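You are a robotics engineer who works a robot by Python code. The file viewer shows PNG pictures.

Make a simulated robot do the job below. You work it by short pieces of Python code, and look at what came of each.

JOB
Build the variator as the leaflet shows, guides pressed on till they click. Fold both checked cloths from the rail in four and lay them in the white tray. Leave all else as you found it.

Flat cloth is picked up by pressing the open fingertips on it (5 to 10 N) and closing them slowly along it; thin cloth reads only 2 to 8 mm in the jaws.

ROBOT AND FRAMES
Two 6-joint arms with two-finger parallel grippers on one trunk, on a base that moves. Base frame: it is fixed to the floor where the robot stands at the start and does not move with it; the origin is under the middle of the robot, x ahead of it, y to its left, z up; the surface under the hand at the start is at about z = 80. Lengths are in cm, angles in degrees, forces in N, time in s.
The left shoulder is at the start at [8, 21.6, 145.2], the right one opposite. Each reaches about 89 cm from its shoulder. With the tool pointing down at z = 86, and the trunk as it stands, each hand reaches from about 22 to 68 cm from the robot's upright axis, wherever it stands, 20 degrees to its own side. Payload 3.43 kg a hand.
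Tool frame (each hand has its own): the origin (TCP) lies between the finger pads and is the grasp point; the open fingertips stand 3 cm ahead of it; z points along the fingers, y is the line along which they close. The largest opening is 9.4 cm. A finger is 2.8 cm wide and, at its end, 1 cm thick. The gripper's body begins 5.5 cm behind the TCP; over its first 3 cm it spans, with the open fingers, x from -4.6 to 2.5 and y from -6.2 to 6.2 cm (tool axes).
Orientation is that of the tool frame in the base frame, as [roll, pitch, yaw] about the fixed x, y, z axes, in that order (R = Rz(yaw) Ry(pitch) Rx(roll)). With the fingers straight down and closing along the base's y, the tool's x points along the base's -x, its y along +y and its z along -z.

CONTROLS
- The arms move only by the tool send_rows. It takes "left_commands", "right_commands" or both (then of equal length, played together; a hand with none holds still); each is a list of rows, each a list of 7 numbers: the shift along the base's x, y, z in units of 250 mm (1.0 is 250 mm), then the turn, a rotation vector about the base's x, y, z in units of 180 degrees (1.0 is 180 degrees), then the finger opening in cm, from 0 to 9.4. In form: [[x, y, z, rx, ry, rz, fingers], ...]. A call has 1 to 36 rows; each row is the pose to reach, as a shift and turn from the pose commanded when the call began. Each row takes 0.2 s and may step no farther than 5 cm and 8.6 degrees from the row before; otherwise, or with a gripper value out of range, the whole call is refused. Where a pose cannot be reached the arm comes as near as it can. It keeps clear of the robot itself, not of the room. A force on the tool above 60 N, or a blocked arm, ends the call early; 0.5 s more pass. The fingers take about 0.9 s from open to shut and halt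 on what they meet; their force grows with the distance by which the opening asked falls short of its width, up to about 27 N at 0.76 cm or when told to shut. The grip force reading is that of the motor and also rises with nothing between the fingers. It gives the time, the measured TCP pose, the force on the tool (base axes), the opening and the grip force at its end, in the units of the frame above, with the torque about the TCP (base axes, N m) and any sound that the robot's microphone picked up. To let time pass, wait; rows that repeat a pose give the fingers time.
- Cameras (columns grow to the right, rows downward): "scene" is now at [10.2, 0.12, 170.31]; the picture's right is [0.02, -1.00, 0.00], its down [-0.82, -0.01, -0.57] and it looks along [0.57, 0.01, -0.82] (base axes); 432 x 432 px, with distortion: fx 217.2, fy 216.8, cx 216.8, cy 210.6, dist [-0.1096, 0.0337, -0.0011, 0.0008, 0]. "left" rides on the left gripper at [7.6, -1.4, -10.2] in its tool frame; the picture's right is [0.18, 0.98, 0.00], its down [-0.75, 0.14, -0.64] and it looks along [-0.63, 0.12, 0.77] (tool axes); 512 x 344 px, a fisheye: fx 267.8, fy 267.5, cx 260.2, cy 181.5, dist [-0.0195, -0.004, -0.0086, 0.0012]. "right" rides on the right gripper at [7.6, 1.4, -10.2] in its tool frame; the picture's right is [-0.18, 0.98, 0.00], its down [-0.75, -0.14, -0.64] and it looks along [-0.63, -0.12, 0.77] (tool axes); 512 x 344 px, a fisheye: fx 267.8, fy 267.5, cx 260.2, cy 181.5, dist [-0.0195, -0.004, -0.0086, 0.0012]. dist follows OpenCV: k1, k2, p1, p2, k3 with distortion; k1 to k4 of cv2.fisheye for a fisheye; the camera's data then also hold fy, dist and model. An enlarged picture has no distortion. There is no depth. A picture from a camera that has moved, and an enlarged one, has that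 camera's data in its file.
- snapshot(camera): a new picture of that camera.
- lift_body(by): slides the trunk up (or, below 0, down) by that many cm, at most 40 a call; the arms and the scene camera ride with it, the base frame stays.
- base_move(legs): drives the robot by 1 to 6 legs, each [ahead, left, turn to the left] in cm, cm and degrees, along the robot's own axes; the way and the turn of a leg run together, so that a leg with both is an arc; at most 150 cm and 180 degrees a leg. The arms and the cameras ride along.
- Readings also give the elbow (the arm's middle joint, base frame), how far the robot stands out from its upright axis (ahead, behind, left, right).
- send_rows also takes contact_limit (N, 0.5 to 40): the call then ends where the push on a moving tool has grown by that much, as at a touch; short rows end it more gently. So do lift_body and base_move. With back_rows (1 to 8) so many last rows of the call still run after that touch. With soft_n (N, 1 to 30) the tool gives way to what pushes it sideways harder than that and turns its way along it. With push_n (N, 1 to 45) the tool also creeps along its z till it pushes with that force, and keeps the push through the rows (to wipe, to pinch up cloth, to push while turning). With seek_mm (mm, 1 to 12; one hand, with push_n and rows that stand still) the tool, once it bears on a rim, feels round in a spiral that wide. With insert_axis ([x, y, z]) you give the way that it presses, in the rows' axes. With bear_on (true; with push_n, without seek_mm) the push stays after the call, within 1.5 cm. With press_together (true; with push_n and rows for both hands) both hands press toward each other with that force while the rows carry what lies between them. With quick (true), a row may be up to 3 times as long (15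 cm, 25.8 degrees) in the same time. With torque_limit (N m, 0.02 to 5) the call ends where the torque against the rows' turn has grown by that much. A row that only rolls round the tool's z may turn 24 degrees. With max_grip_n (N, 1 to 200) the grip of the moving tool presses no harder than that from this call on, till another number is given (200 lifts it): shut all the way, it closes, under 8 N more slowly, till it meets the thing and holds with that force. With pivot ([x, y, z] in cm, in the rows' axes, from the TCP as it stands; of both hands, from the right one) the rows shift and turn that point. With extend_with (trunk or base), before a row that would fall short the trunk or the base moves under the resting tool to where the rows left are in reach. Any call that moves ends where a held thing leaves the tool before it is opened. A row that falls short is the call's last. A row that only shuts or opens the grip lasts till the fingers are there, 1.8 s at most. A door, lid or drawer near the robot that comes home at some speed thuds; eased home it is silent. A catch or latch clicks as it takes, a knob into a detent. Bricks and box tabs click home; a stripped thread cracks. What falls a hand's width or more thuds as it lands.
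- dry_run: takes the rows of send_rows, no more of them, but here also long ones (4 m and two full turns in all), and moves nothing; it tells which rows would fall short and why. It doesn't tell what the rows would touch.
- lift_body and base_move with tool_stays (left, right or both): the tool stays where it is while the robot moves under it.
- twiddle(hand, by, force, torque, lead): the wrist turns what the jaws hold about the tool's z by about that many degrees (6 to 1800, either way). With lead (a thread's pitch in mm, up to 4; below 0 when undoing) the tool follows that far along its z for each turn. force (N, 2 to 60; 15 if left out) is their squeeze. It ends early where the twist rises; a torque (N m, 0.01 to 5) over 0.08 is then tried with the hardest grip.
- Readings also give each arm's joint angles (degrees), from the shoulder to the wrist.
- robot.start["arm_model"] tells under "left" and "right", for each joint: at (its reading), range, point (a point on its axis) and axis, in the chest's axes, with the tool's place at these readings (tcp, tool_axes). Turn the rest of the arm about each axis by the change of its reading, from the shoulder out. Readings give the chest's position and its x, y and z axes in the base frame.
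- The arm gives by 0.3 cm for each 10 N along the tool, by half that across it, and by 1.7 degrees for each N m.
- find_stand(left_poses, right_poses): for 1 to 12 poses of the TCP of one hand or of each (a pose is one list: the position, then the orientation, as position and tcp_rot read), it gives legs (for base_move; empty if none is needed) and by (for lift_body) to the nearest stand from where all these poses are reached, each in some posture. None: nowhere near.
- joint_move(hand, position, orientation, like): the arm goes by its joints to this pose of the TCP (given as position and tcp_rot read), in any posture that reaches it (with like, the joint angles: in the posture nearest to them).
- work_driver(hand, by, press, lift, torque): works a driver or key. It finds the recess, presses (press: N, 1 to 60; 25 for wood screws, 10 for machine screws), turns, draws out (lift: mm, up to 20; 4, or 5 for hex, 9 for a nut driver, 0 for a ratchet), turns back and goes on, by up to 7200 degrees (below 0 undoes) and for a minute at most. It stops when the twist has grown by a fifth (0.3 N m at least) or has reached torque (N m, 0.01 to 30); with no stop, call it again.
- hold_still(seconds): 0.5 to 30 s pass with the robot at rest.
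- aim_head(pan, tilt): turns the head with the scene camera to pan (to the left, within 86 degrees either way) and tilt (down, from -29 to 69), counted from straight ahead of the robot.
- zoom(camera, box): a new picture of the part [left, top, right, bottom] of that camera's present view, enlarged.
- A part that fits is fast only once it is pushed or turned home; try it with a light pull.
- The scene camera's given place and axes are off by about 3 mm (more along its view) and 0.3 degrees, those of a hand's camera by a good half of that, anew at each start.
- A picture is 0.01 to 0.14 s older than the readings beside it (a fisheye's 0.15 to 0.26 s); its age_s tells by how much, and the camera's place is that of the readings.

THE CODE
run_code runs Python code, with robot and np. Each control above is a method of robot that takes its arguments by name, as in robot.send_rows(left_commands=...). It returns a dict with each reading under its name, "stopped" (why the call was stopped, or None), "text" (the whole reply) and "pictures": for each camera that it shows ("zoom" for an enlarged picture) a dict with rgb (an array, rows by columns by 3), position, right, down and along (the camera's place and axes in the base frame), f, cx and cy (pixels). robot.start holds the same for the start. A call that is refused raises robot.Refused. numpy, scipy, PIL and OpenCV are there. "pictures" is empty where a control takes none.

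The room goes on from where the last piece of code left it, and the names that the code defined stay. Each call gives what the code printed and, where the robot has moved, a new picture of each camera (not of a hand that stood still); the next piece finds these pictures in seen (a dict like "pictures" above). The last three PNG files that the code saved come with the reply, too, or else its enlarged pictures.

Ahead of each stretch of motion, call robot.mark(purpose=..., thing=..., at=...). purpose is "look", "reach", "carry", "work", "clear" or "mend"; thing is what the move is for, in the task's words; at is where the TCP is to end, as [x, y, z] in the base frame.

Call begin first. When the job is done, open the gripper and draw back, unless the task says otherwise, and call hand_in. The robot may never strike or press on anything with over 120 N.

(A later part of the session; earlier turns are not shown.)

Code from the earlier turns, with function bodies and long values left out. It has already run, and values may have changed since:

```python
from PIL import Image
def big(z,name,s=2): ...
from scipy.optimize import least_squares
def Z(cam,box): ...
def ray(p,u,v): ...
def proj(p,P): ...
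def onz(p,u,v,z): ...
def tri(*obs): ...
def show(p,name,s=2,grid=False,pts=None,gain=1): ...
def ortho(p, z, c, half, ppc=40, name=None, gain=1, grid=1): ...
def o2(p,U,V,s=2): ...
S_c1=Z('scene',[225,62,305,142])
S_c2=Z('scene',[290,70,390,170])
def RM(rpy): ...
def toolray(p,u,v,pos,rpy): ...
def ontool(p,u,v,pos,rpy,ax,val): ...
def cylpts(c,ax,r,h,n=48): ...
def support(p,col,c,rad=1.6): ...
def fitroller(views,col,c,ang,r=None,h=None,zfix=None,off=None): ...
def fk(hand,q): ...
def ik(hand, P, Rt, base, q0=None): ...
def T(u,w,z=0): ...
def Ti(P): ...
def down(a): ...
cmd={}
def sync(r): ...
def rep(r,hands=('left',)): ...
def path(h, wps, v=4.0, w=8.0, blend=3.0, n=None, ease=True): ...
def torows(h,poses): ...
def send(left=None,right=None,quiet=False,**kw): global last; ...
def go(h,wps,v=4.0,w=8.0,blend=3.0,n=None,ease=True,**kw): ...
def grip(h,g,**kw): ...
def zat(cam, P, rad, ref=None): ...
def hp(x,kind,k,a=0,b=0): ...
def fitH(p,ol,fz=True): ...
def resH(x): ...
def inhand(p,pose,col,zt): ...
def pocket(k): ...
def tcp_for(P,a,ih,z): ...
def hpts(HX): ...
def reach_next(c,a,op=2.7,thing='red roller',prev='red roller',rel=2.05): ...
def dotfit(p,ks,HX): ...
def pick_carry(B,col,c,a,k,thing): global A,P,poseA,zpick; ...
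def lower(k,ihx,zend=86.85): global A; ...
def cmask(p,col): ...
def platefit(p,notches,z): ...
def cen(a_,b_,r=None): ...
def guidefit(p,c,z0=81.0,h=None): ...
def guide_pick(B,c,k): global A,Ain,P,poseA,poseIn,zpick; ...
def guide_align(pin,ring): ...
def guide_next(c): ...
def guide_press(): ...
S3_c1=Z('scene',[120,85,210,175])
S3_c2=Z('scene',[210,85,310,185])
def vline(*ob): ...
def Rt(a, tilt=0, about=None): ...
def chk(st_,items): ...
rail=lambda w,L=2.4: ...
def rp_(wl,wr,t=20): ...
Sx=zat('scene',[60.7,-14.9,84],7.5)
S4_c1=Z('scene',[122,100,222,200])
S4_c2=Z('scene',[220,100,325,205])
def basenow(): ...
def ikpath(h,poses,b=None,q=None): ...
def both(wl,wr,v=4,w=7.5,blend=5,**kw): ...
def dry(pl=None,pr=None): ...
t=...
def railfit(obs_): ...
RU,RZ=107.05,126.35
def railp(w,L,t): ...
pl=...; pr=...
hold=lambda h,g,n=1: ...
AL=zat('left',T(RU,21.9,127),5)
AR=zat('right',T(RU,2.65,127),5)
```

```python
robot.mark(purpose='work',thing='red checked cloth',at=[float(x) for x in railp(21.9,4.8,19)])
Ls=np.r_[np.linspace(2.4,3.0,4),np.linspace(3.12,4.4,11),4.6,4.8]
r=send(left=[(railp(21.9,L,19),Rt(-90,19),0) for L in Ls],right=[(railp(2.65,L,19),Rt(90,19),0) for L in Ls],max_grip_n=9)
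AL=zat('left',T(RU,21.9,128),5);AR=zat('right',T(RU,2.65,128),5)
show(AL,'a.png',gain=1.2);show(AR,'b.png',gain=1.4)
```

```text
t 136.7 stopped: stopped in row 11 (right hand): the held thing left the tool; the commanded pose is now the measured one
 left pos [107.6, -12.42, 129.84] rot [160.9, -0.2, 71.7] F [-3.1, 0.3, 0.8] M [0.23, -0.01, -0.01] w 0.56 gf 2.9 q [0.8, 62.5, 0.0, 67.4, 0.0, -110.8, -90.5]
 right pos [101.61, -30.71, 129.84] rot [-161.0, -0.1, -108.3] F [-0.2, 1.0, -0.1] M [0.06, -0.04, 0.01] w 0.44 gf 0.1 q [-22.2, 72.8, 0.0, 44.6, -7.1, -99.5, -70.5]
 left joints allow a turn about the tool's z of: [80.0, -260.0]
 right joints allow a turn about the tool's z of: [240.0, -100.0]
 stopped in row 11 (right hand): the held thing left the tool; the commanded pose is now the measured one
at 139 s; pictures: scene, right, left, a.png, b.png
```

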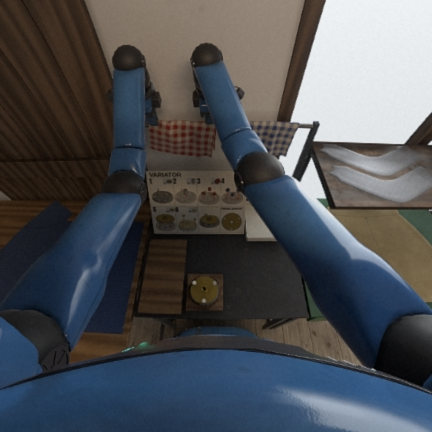

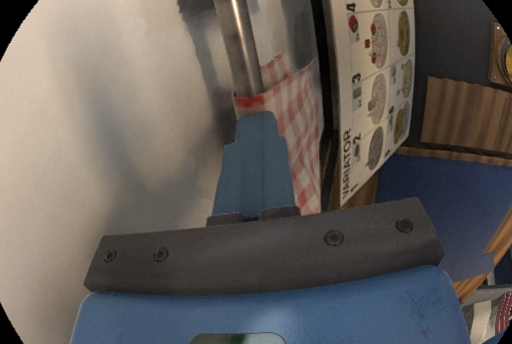

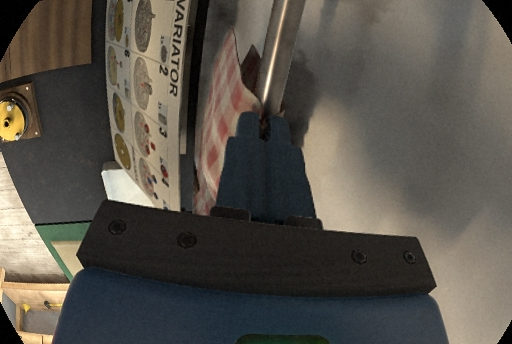

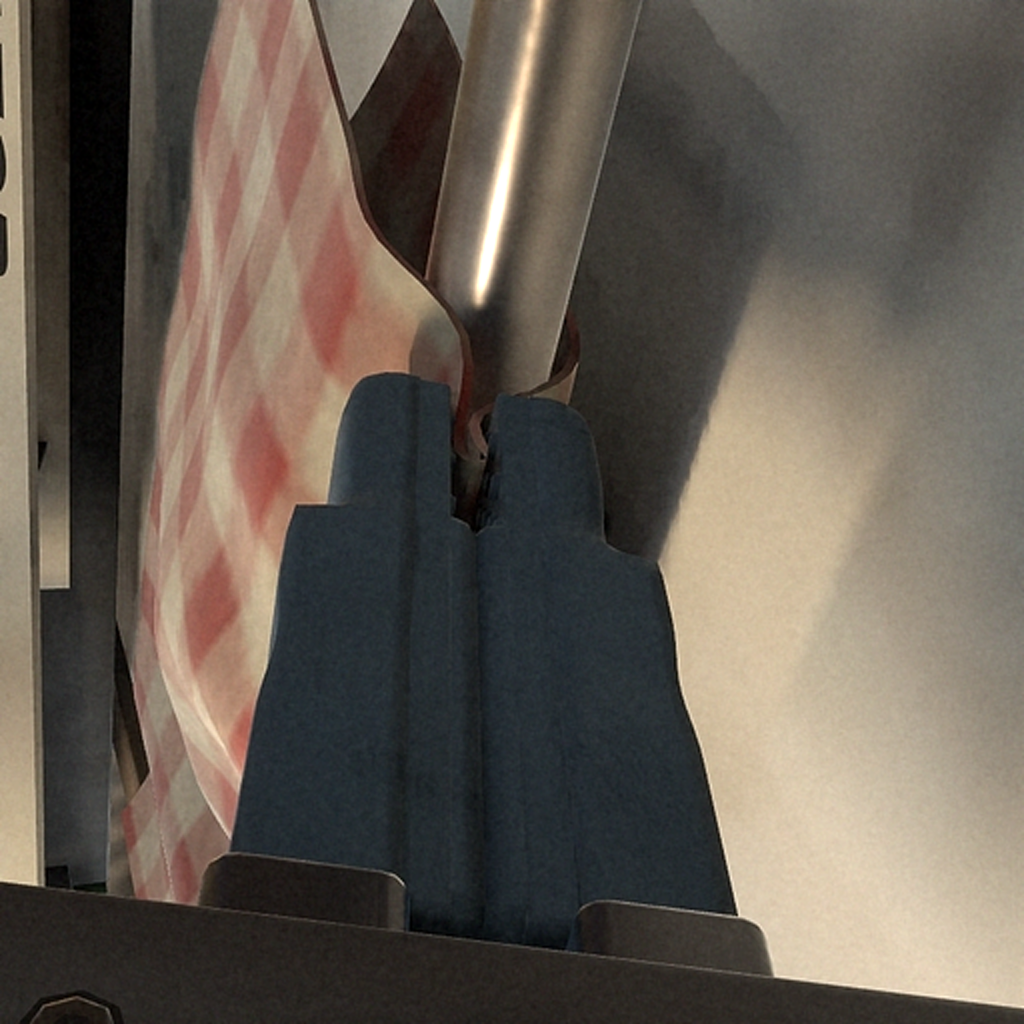

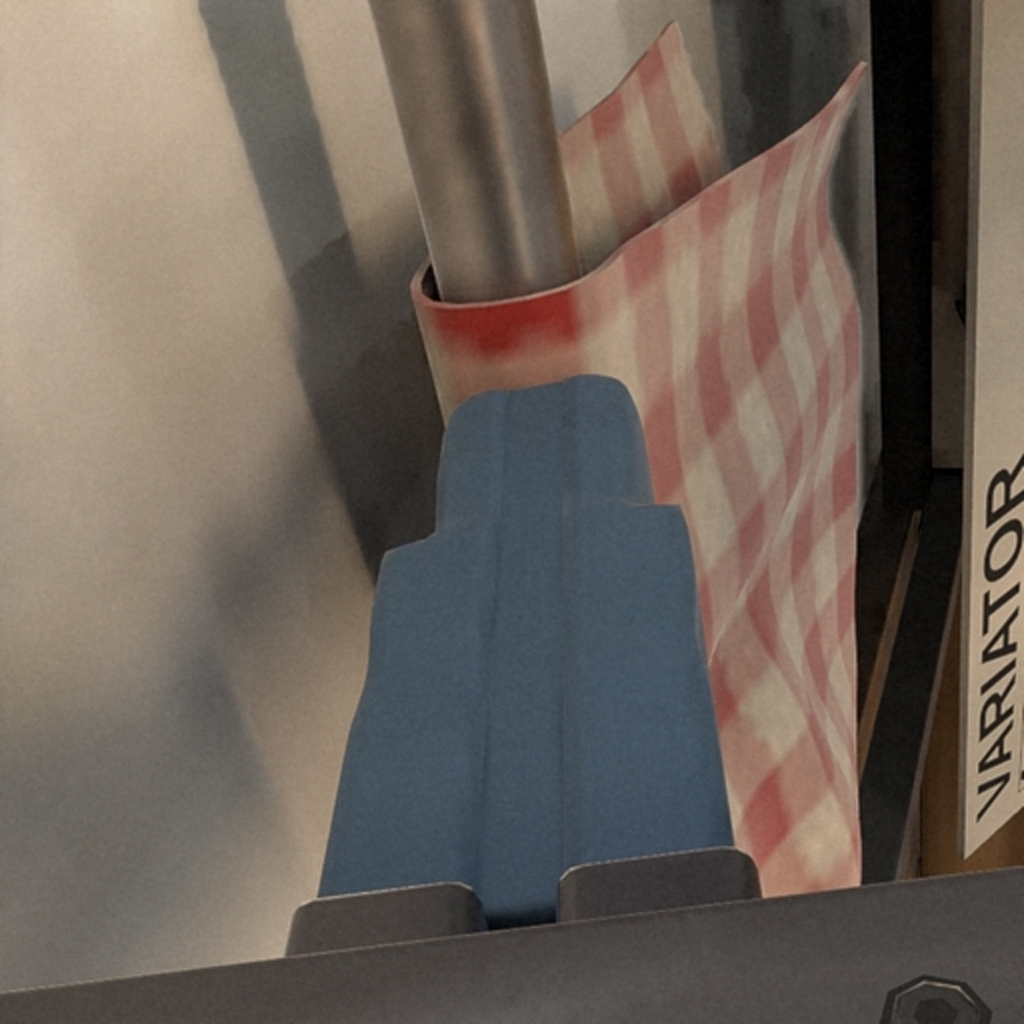

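```python
import os,glob,json
fs=sorted(glob.glob('*_zoom.png'))[-6:];print(fs)
im=Image.open(fs[0]);print(im.info)
Sx=Z('scene',[122,90,252,190]);show(Sx,'c.png',gain=1.4)
r=robot.snapshot(camera='left');print(r['text'])
```

```text
[]
Traceback (most recent call last):
  File "code75", line 4, in <module>
    im=Image.open(fs[0]);print(im.info)
                  ~~^^^
IndexError: list index out of range
at 139 s; pictures: none, as the robot has not moved
```

```python
print(os.getcwd(),sorted(os.listdir('.'))[-15:])
Sx=Z('scene',[122,90,252,190]);show(Sx,'c.png',gain=1.4)
r=robot.snapshot(camera='left');print(r['text'])
```

```text
/workdir/runs/start0 ['.link', '.mark', '.new', '.shown', 'a.png', 'b.png', 'c.png', 'now.json', 'pics', 'printed.txt']
taken
at 139 s; pictures: c.png
```

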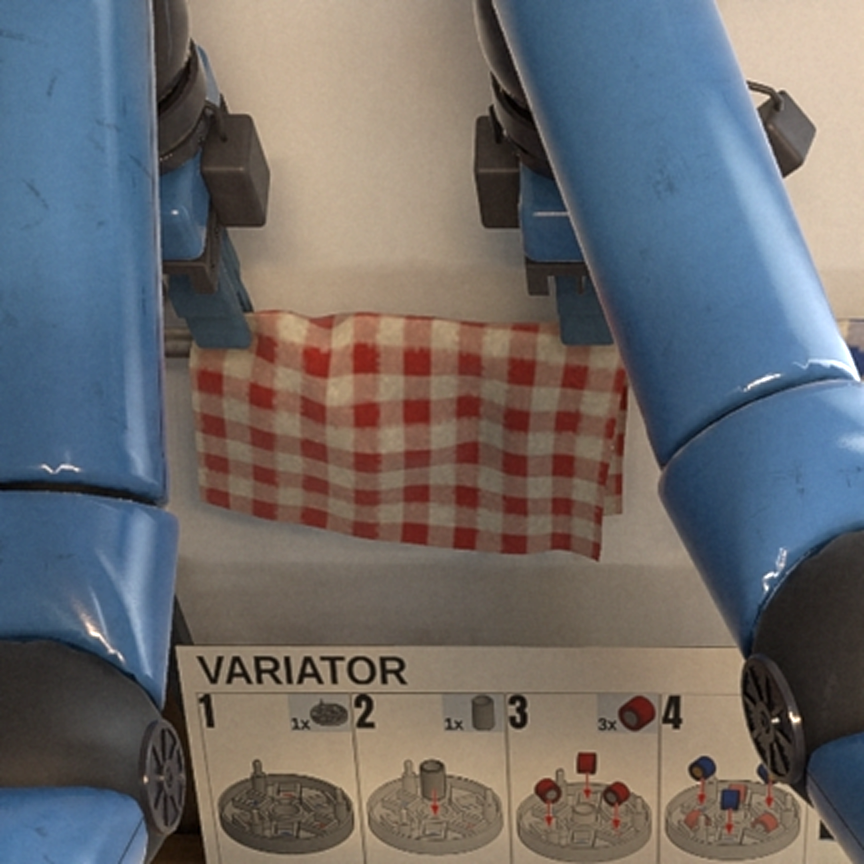

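```python
fs=sorted(glob.glob('pics/*zoom*'),key=os.path.getmtime)[-8:];print(fs)
print(Image.open(fs[1]).info)
```

```text
['pics/005_zoom.json', 'pics/264_zoom.json', 'pics/015_zoom.png', 'pics/320_zoom.json', 'pics/305_zoom.png', 'pics/275_zoom.json', 'pics/125_zoom.json', 'pics/123_zoom.png']
Traceback (most recent call last):
  File "code77", line 3, in <module>
    print(Image.open(fs[1]).info)
          ~~~~~~~~~~^^^^^^^
PIL.UnidentifiedImageError: cannot identify image file 'pics/264_zoom.json'
at 139 s; pictures: none, as the robot has not moved
```

```python
fs=sorted(glob.glob('pics/*_zoom.json'))[-8:]
for f in fs: print(f,open(f).read()[:330])
```

```text
pics/314_zoom.json {"position": [38.23, -12.86, 170.34], "right": [-0.303, -0.953, -0.001], "down": [-0.7846, 0.2501, -0.5673], "along": [0.5409, -0.1712, -0.8235], "f": 847.5, "cx": -11.9, "cy": 453.8, "age_s": 0.028}
pics/320_zoom.json {"position": [102.52, -2.92, 140.45], "right": [0.8961, -0.1014, 0.4322], "down": [-0.3832, -0.6684, 0.6374], "along": [0.2242, -0.7368, -0.6378], "f": 625.3, "cx": 253.9, "cy": 433.8, "age_s": 0.205}
pics/322_zoom.json {"position": [91.8, -35.41, 140.37], "right": [-0.779, 0.4512, -0.4352], "down": [0.0878, 0.7659, 0.6369], "along": [0.6208, 0.458, -0.6364], "f": 618.2, "cx": 257.5, "cy": 436.6, "age_s": 0.251}
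pics/327_zoom.json {"position": [106.03, -3.85, 137.59], "right": [0.941, -0.1144, 0.3186], "down": [-0.3055, -0.6924, 0.6536], "along": [0.1458, -0.7123, -0.6866], "f": 632.3, "cx": 256.5, "cy": 336.4, "age_s": 0.207}
pics/329_zoom.json {"position": [95.19, -36.68, 137.57], "right": [-0.8226, 0.4663, -0.3253], "down": [0.1615, 0.7403, 0.6525], "along": [0.5452, 0.4843, -0.6844], "f": 624.6, "cx": 252.7, "cy": 343.1, "age_s": 0.253}
pics/333_zoom.json {"position": [105.28, -3.7, 139.26], "right": [0.9397, -0.1173, 0.3212], "down": [-0.309, -0.6935, 0.6507], "along": [0.1463, -0.7108, -0.688], "f": 665.2, "cx": 225.8, "cy": 364.8, "age_s": 0.209}
pics/335_zoom.json {"position": [94.6, -36.47, 139.14], "right": [-0.8247, 0.4663, -0.32], "down": [0.165, 0.7396, 0.6526], "along": [0.541, 0.4853, -0.6868], "f": 654.6, "cx": 278.9, "cy": 364.2, "age_s": 0.223}
pics/337_zoom.json {"position": [38.54, -12.8, 170.32], "right": [-0.3029, -0.953, -0.0002], "down": [-0.7858, 0.2498, -0.5658], "along": [0.5393, -0.1713, -0.8245], "f": 688.7, "cx": 316.5, "cy": 450.2, "age_s": 0.033}
at 139 s; pictures: none, as the robot has not moved
```

```python
def LP(n):
    d=json.load(open('pics/%03d_zoom.json'%n))
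    for k in ('position','right','down','along'): d[k]=np.array(d[k])
    d['rgb']=np.array(Image.open('pics/%03d_zoom.png'%n).convert('RGB'));return d
EL={320:[(565,0),(497,415),(710,0),(603,462)],327:[(522,0),(458,368),(703,0),(594,437)],333:[(473,0),(426,278),(642,0),(551,378)]}
ER={322:[(314,0),(404,403),(455,0),(523,388)],329:[(317,0),(405,370),(496,0),(551,335)],335:[(369,0),(437,298),(533,0),(581,275)]}
def rf(E,r=None):
    rays=[]
    for n,qs in E.items():
        p=LP(n)
        for q in qs:
            o_,d=ray(*o2(p,*q));o_=Ti(o_)[[0,2]];d=Ti(d)[[0,2]];rays.append((o_,d/np.linalg.norm(d)))
    def res(x): return [abs((x[0]-o_[0])*d[1]-(x[1]-o_[1])*d[0])-(r or x[2]) for o_,d in rays]
    s=least_squares(res,[107.1,126.2,.78]);return s.x,np.std(s.fun)
for E in (EL,ER): print(rf(E),rf(E,.75),rf(E,.8))
```

```text
(array([107.54, 125.55,   0.83]), np.float64(0.029003316774985785)) (array([107.21, 126.17,   0.78]), np.float64(0.049011388481555083)) (array([107.42, 125.78,   0.78]), np.float64(0.03243324338203168))
(array([107.84, 125.11,   0.85]), np.float64(0.03225822123411245)) (array([107.42, 125.91,   0.78]), np.float64(0.060017985874088665)) (array([107.63, 125.52,   0.78]), np.float64(0.04119369538591509))
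at 139 s; pictures: none, as the robot has not moved
```

```python
for k,o in {'front BR':[o2(AR,862,63),o2(Sx,598,561)],'back BR':[o2(AR,672,21),o2(Sx,622,514)],'front BR before':[o2(LP(322),840,164),o2(S4_c1,789,501)],'back BR before':[o2(LP(322),725,158),o2(S4_c1,799,465)]}.items():
    P_,e=tri(*o);print(k,Ti(P_),e)
AL2=Z('left',[180,10,320,150]);show(AL2,'a.png',gain=1.2)
AL3=Z('left',[240,95,290,145]);show(AL3,'b.png',gain=1.6)
Sx2=Z('scene',[145,115,220,180]);show(Sx2,'c.png',gain=1.4)
```

```text
front BR [105.92   2.6  112.  ] [0.327, 0.327]
back BR [109.24   1.22 112.9 ] [0.272, 0.272]
front BR before [105.94   1.65 112.63] [0.364, 0.364]
back BR before [108.25   1.25 112.85] [0.33, 0.33]
at 139 s; pictures: a.png, b.png, c.png
```

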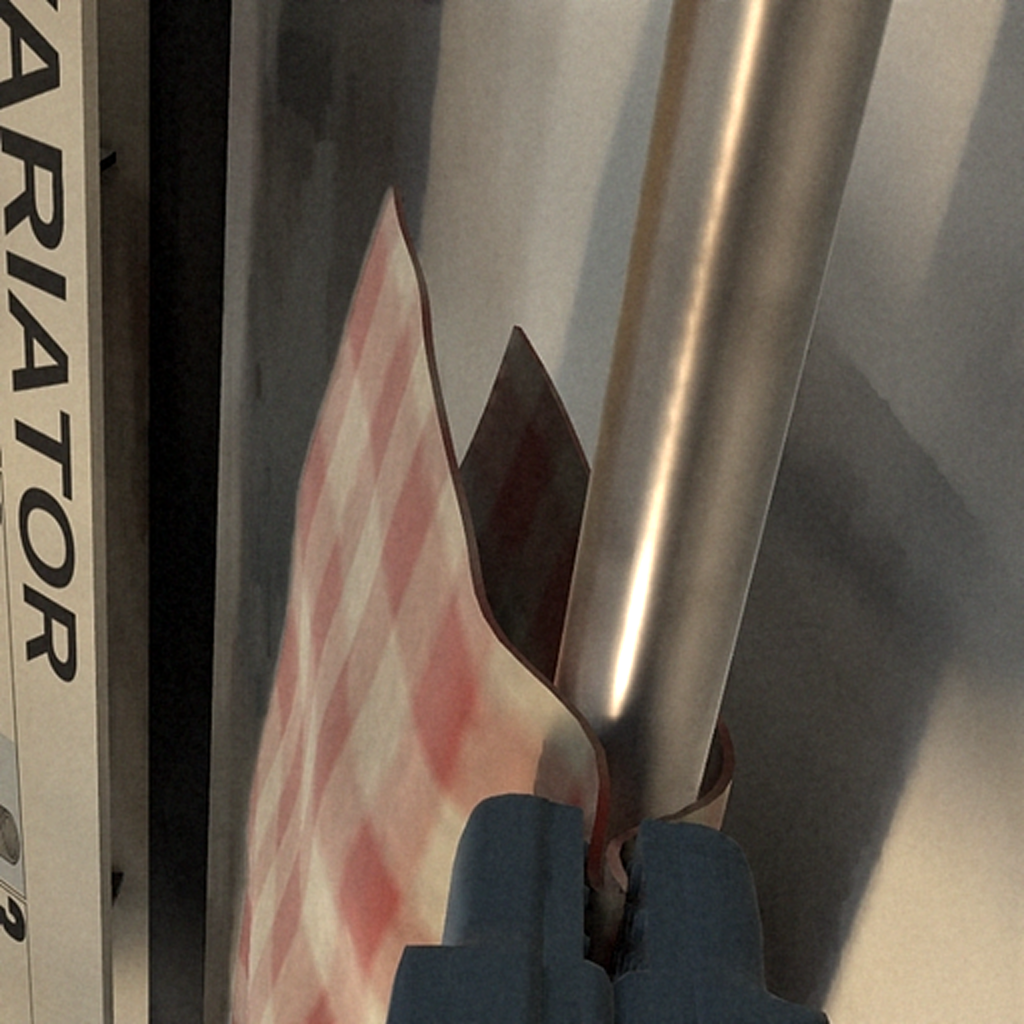

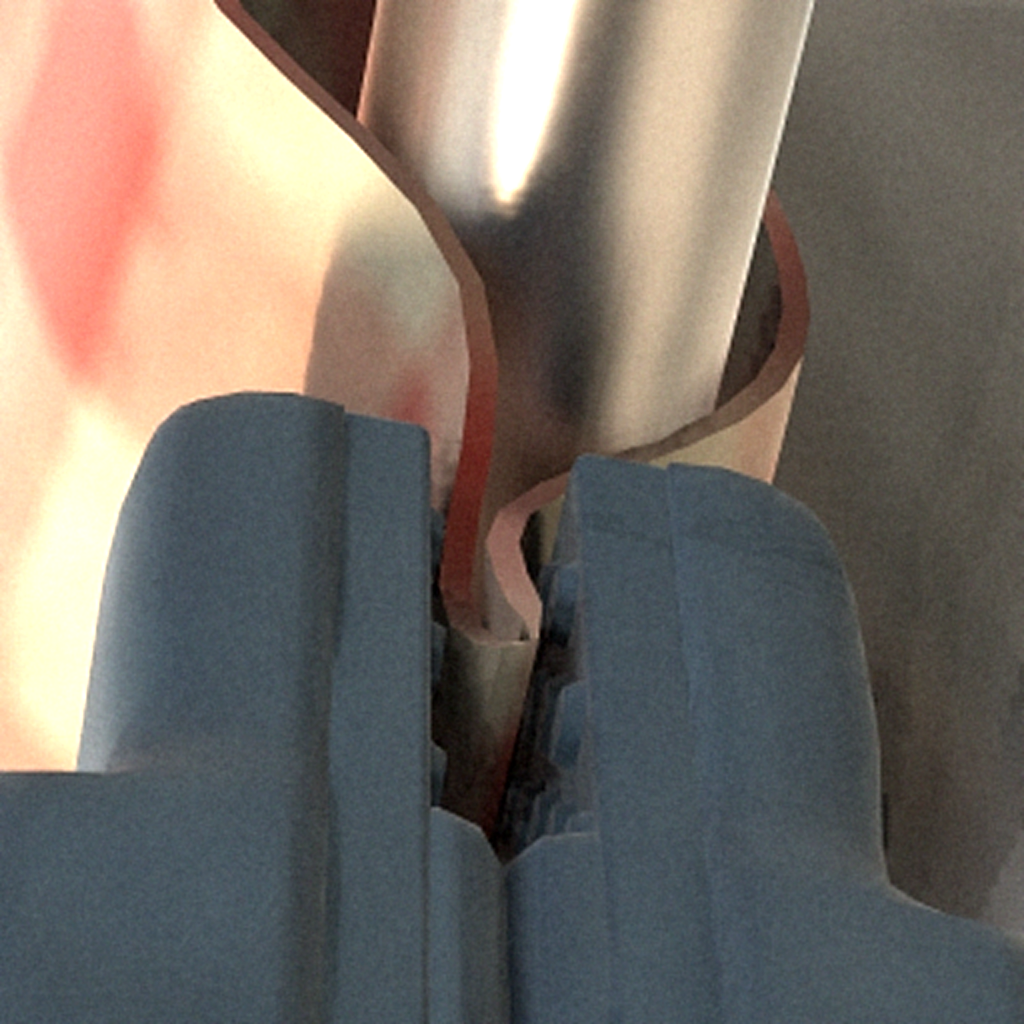

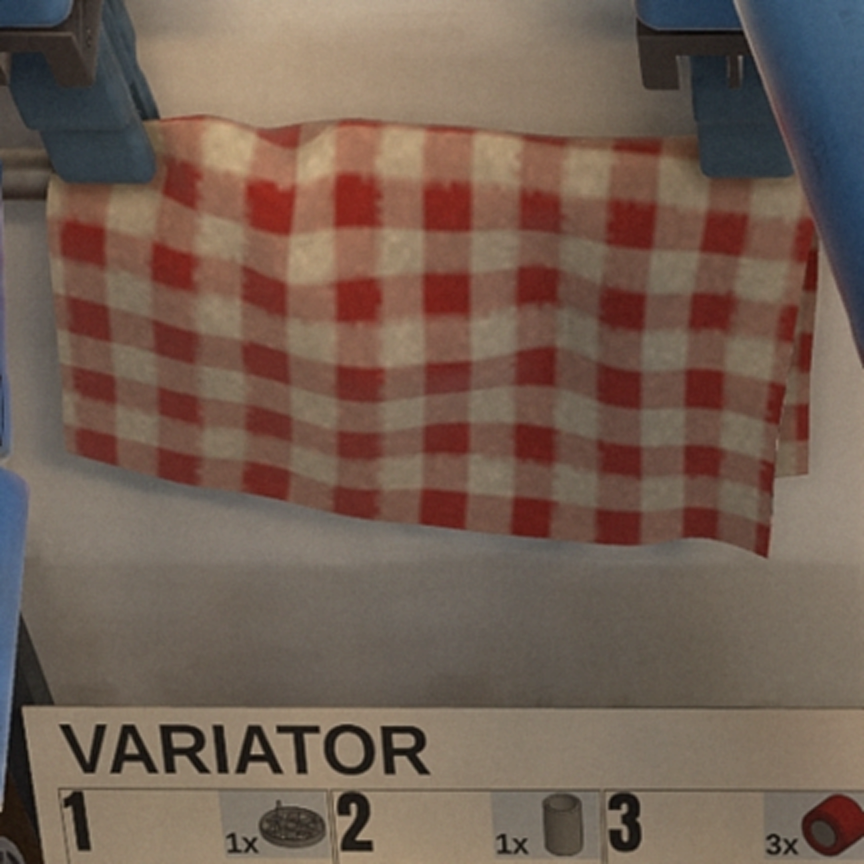

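```python
RU,RZ=107.4,125.85
cmd['left']['g']=0;cmd['right']['g']=0
robot.mark(purpose='mend',thing='red checked cloth',at=[float(x) for x in railp(2.55,2.0,23)])
pr=[(cmd['right']['p']+[0,0,.2],cmd['right']['R'],3.6)]
send(left=hold('left',0),right=pr,max_grip_n=9)
go('right',[(railp(2.55,2.0,23),Rt(90,23),3.6)],v=0.8,quiet=True)
r=grip('right',0,max_grip_n=9)
AR=zat('right',T(RU,2.65,127),5)
show(AR,'b.png',gain=1.4)
```

```text
t 140.3 stopped: None
 left pos [107.42, -12.43, 129.99] rot [161.0, -0.2, 71.7] F [-1.9, 0.5, 2.9] M [0.07, -0.07, -0.06] w 0.4 gf 9.3 q [0.7, 62.6, 0.0, 67.3, 0.0, -110.9, -90.4]
 right pos [101.54, -30.65, 130.11] rot [-161.0, -0.1, -108.3] F [-0.2, 0.2, -0.8] M [-0.07, -0.18, 0.0] w 3.6 gf 0.0 q [-22.2, 73.3, 0.0, 43.7, -7.1, -99.3, -70.4]
 left joints allow a turn about the tool's z of: [80.0, -260.0]
 right joints allow a turn about the tool's z of: [240.0, -100.0]
t 143.6 stopped: None
 right pos [102.07, -31.08, 127.84] rot [-156.5, 0.2, -108.2] F [4.7, 0.6, 2.6] M [0.04, 0.25, -0.08] w 1.9 gf 7.8 q [-22.2, 68.0, 0.0, 50.0, -8.3, -95.8, -70.7]
 right joints allow a turn about the tool's z of: [240.0, -100.0]
at 144 s; pictures: scene, right, b.png
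```

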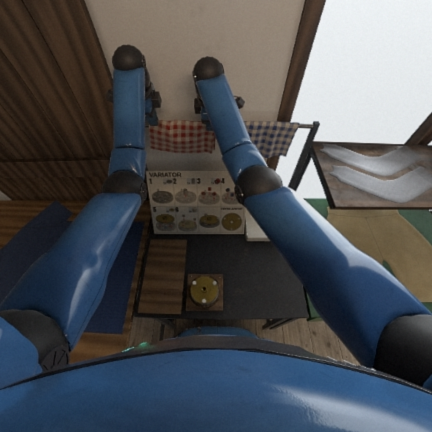

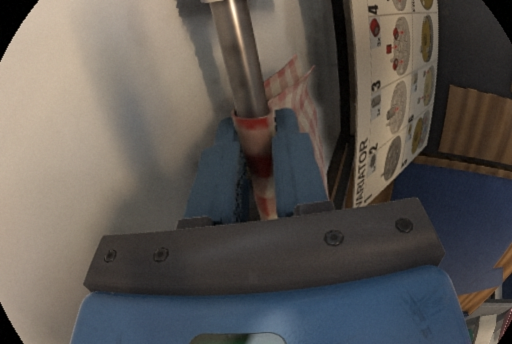

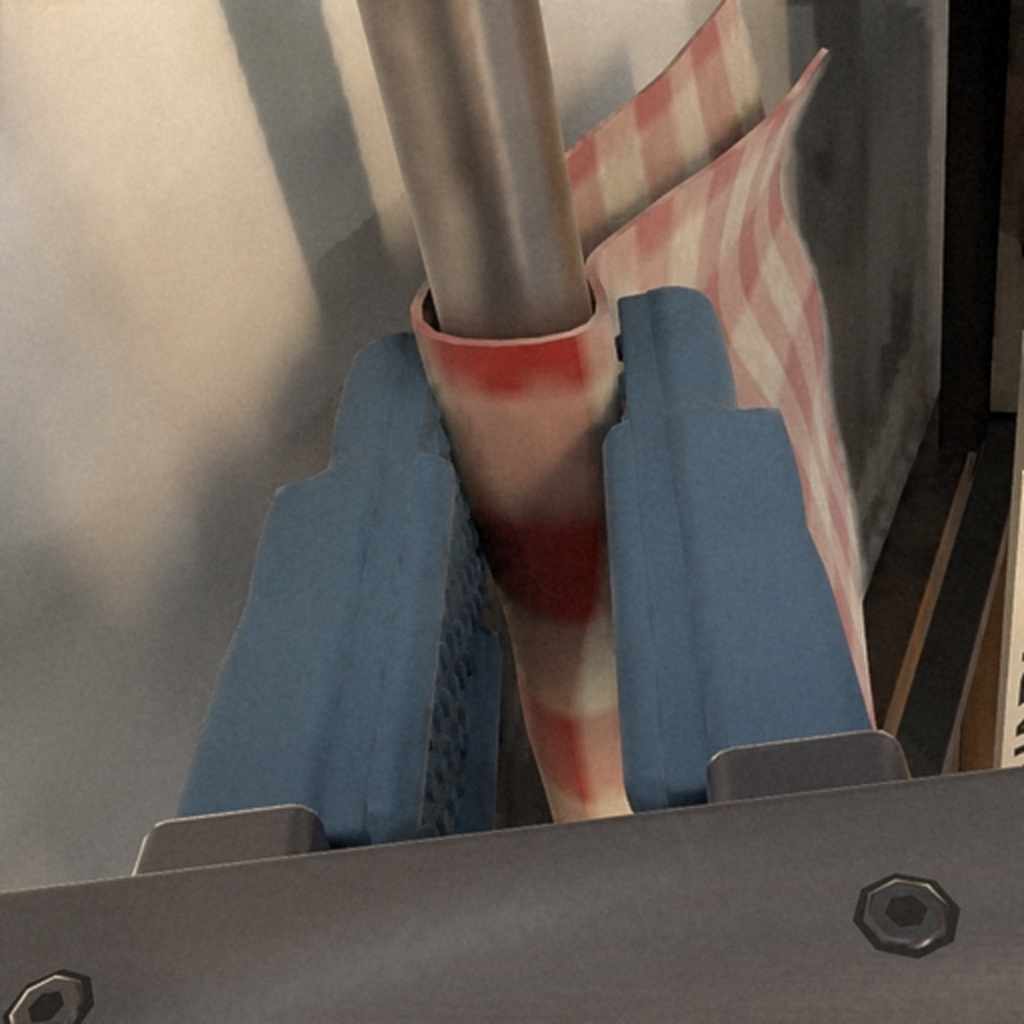

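```python
RU,RZ=107.5,125.85
robot.mark(purpose='mend',thing='red checked cloth',at=[float(x) for x in railp(2.5,2.0,62)])
ts=np.linspace(23,62,8)
pr=[(railp(2.5,2.1,23),Rt(90,23),3.8)]*2+[(railp(2.5,2.3,t),Rt(90,t),3.8) for t in ts[1:]]
pl=hold('left',3.8,len(pr))
ikpath('right',pr)
send(left=pl,right=pr)
AL=zat('left',T(RU,21.9,126.5),6);AR=zat('right',T(RU,2.5,126),6)
show(AL,'a.png',gain=1.3);show(AR,'b.png',gain=1.4)
```

```text
right n 9 max err 0.0 q6 [-96, -96, -95, -92, -89, -85, -80, -75, -69] last [-27.  42.   0.  85. -25. -69. -68.]
t 146.1 stopped: None
 left pos [107.46, -12.4, 129.95] rot [161.0, -0.1, 71.7] F [-0.5, -0.5, 0.9] M [0.25, -0.1, -0.02] w 3.78 gf 0.0 q [0.8, 62.6, 0.0, 67.2, 0.0, -110.9, -90.4]
 right pos [100.84, -30.7, 127.01] rot [-117.9, 0.2, -108.0] F [-0.6, 1.0, -0.1] M [-0.12, -0.04, -0.04] w 3.8 gf 0.0 q [-26.5, 41.6, 0.0, 85.2, -24.3, -69.1, -67.8]
 left joints allow a turn about the tool's z of: [80.0, -260.0]
 right joints allow a turn about the tool's z of: [240.0, -100.0]
at 146 s; pictures: scene, right, left, a.png, b.png
```

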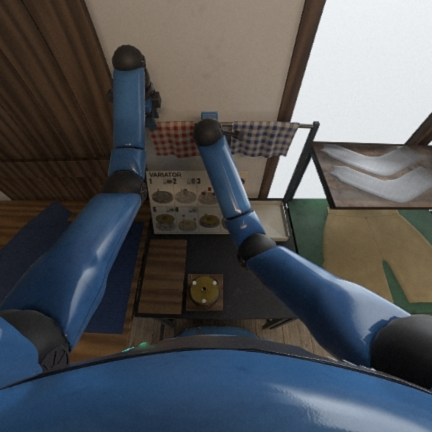

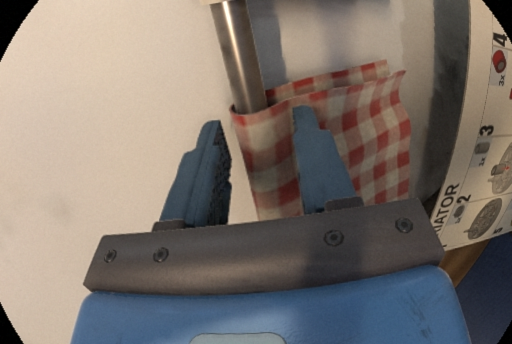

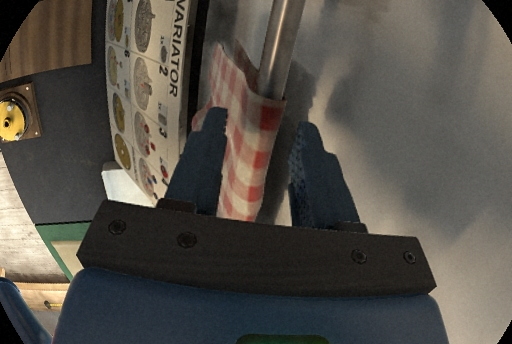

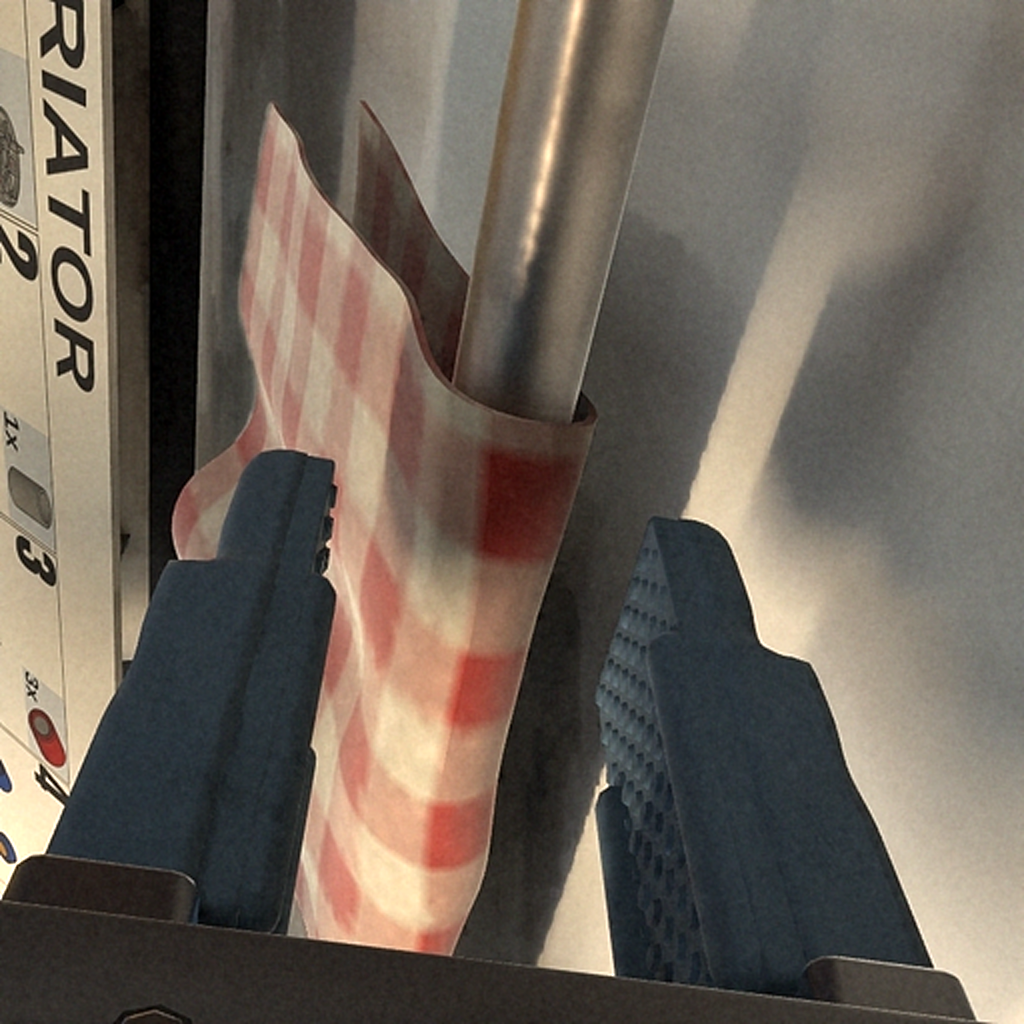

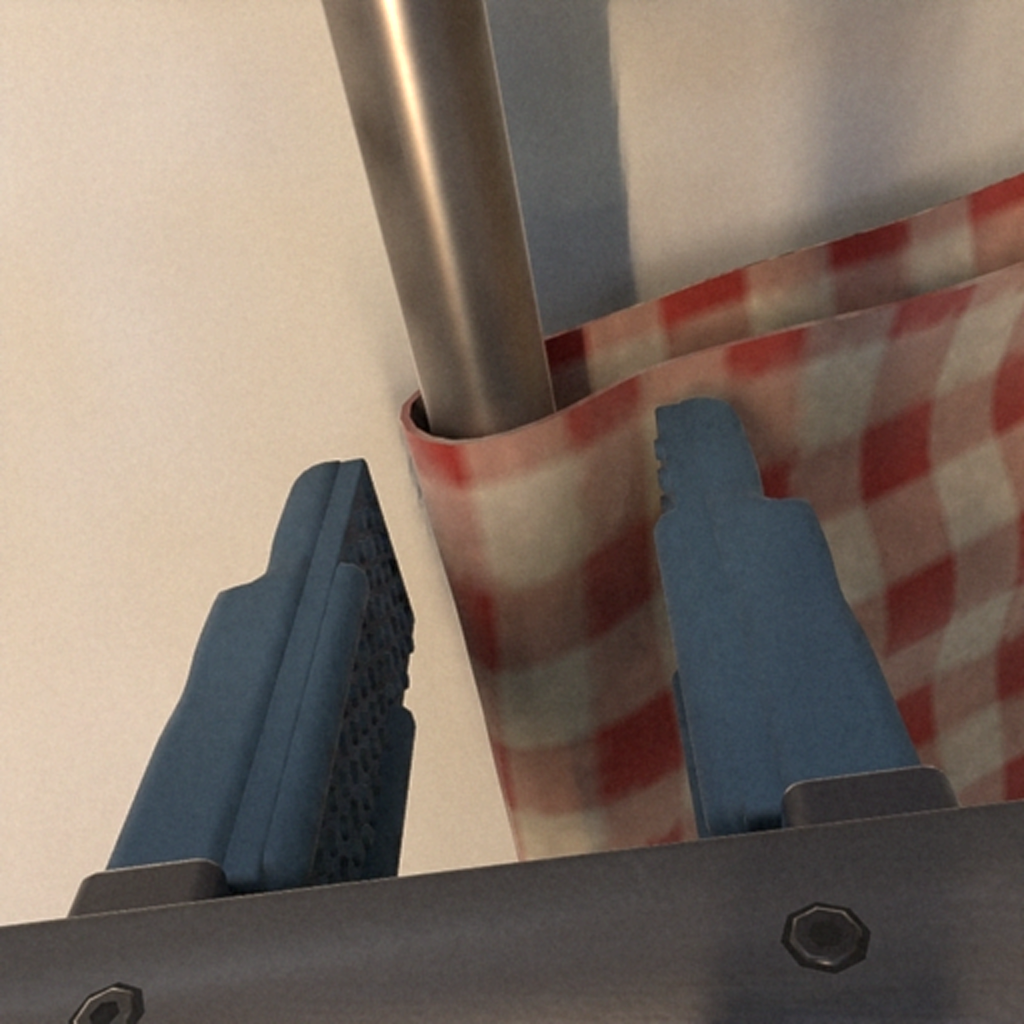

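```python
Sx=Z('scene',[140,105,225,190]);show(Sx,'c.png',gain=1.4)
AR2=Z('right',[250,20,420,190]);show(AR2,'b.png',gain=1.4)
AL2=Z('left',[195,25,305,135]);show(AL2,'a.png',gain=1.3)
def railang(p,U_,V_,r=0.93):
    o_,d=ray(*o2(p,U_,V_));o_=Ti(o_);d=Ti(d);a_=o_[[0,2]]-[RU,RZ];b_=d[[0,2]]
    A_=b_@b_;B_=2*a_@b_;C_=a_@a_-r*r;t=(-B_-np.sqrt(max(B_*B_-4*A_*C_,0)))/(2*A_);q=o_+d*t
    return round(float(np.degrees(np.arctan2(RU-q[0],q[2]-RZ))),1),q
print(railang(AL,483,500),railang(AR,480,520),railang(AR,575,480))
print('orig',railang(LP(320),590,540),railang(LP(320),495,520),railang(LP(322),470,500),railang(LP(322),560,480))
```

```text
(36.5, array([106.95,  22.98, 126.6 ])) (38.5, array([106.92,   1.37, 126.58])) (134.0, array([106.83,   1.34, 125.2 ]))
orig (-21.4, array([107.84,  22.01, 126.72])) (73.7, array([106.61,  22.05, 126.11])) (24.4, array([107.12,   1.85, 126.7 ])) (118.5, array([106.46,   2.19, 125.29]))
at 146 s; pictures: c.png, b.png, a.png
```

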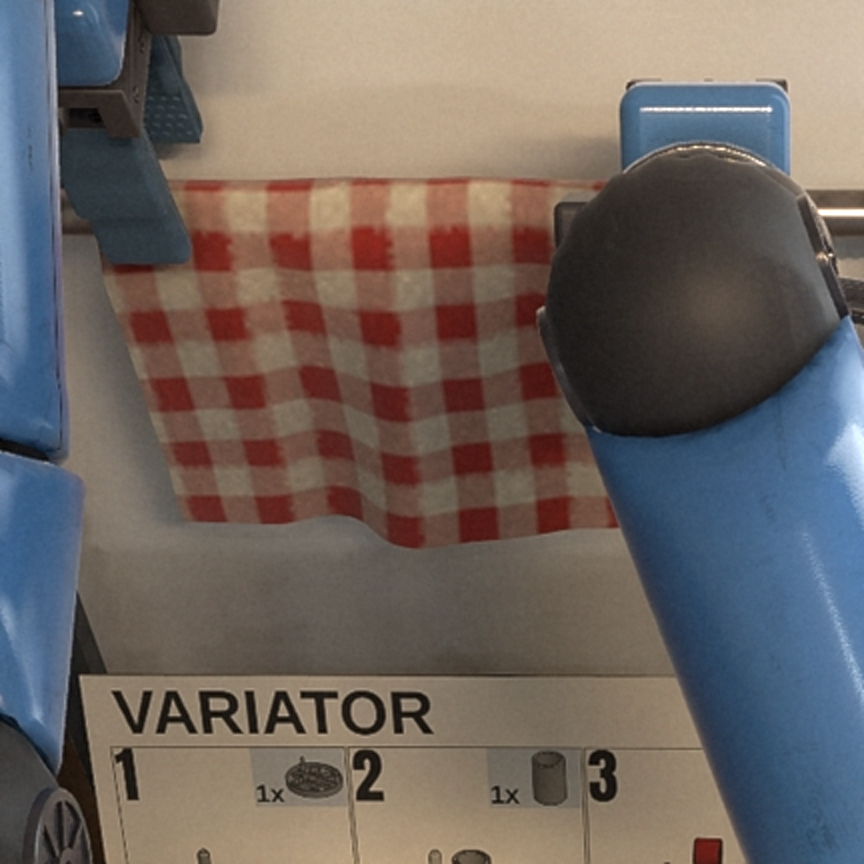

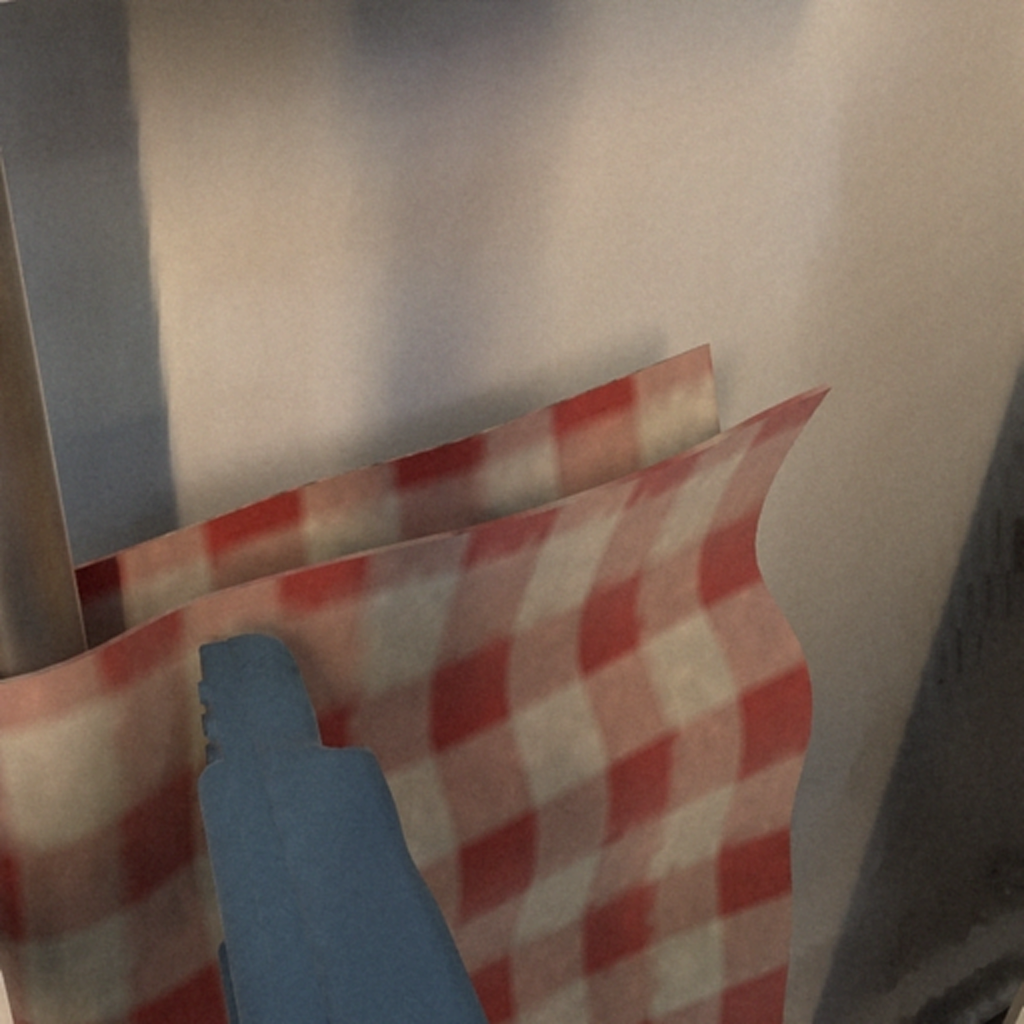

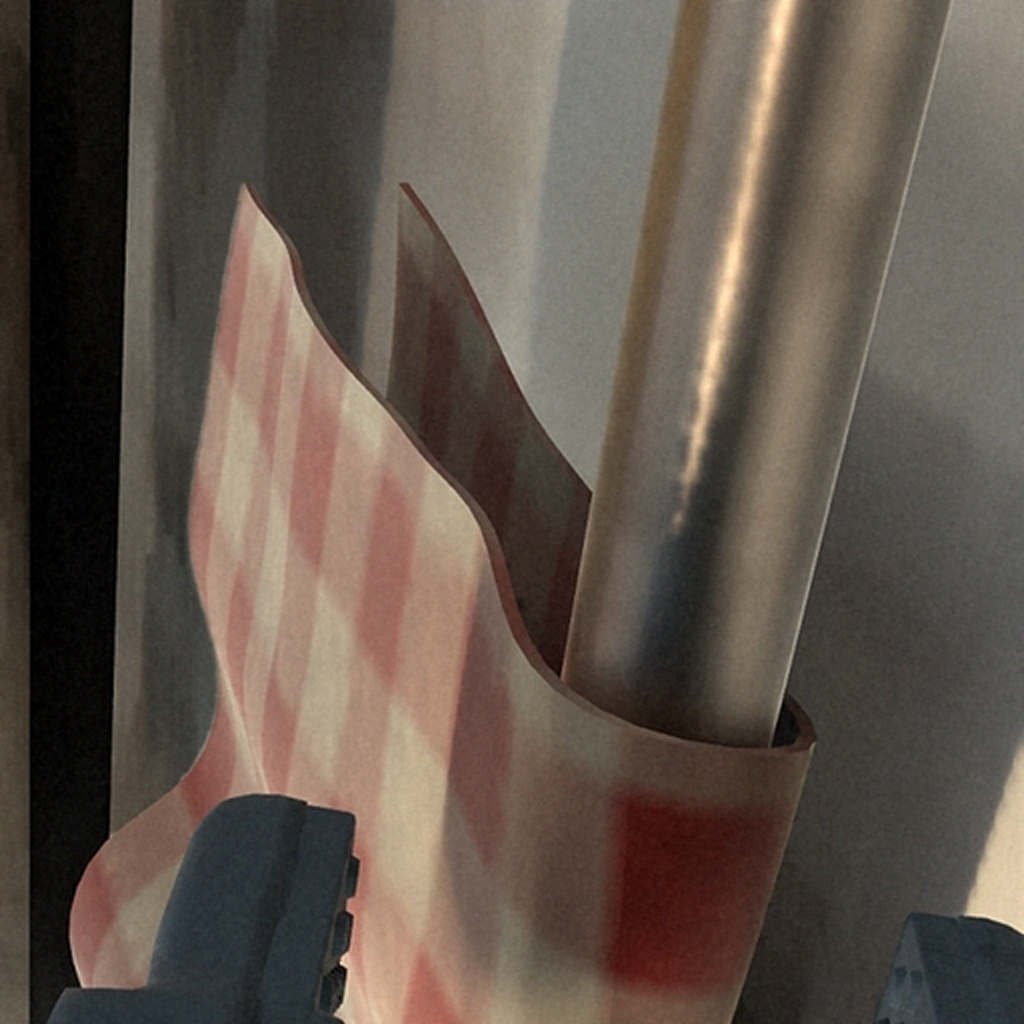

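```python
TL=39;wl,wr=22.3,2.4
robot.mark(purpose='mend',thing='red checked cloth',at=[float(x) for x in railp(wl,1.7,TL)])
pl,pr=both([(railp(wl,3.8,33),Rt(-90,33),3.8),(railp(wl,1.7,TL),Rt(-90,TL),3.6)],[(railp(wr,2.3,45),Rt(90,45),3.8),(railp(wr,1.7,TL),Rt(90,TL),3.6)],v=0.9,w=5,blend=1)
send(left=pl,right=pr,quiet=True)
r=send(left=hold('left',0),right=hold('right',0),max_grip_n=9)
AL=zat('left',T(RU,wl,126.5),5);AR=zat('right',T(RU,wr,126.5),5)
show(AL,'a.png',gain=1.3);show(AR,'b.png',gain=1.4)
```

```text
t 150.4 stopped: None
 left pos [107.99, -12.27, 127.29] rot [141.0, 0.2, 71.8] F [0.6, -0.8, 3.0] M [0.37, -0.17, 0.05] w 1.92 gf 8.0 q [1.2, 48.1, 0.0, 86.1, 0.6, -95.1, -90.4]
 right pos [101.83, -31.11, 127.26] rot [-140.6, -0.1, -108.2] F [0.8, 0.3, -0.1] M [-0.04, -0.38, -0.03] w 1.88 gf 7.7 q [-24.0, 55.6, 0.0, 69.7, -14.8, -88.4, -70.9]
 left joints allow a turn about the tool's z of: [80.0, -260.0]
 right joints allow a turn about the tool's z of: [240.0, -100.0]
at 151 s; pictures: scene, right, left, a.png, b.png
```

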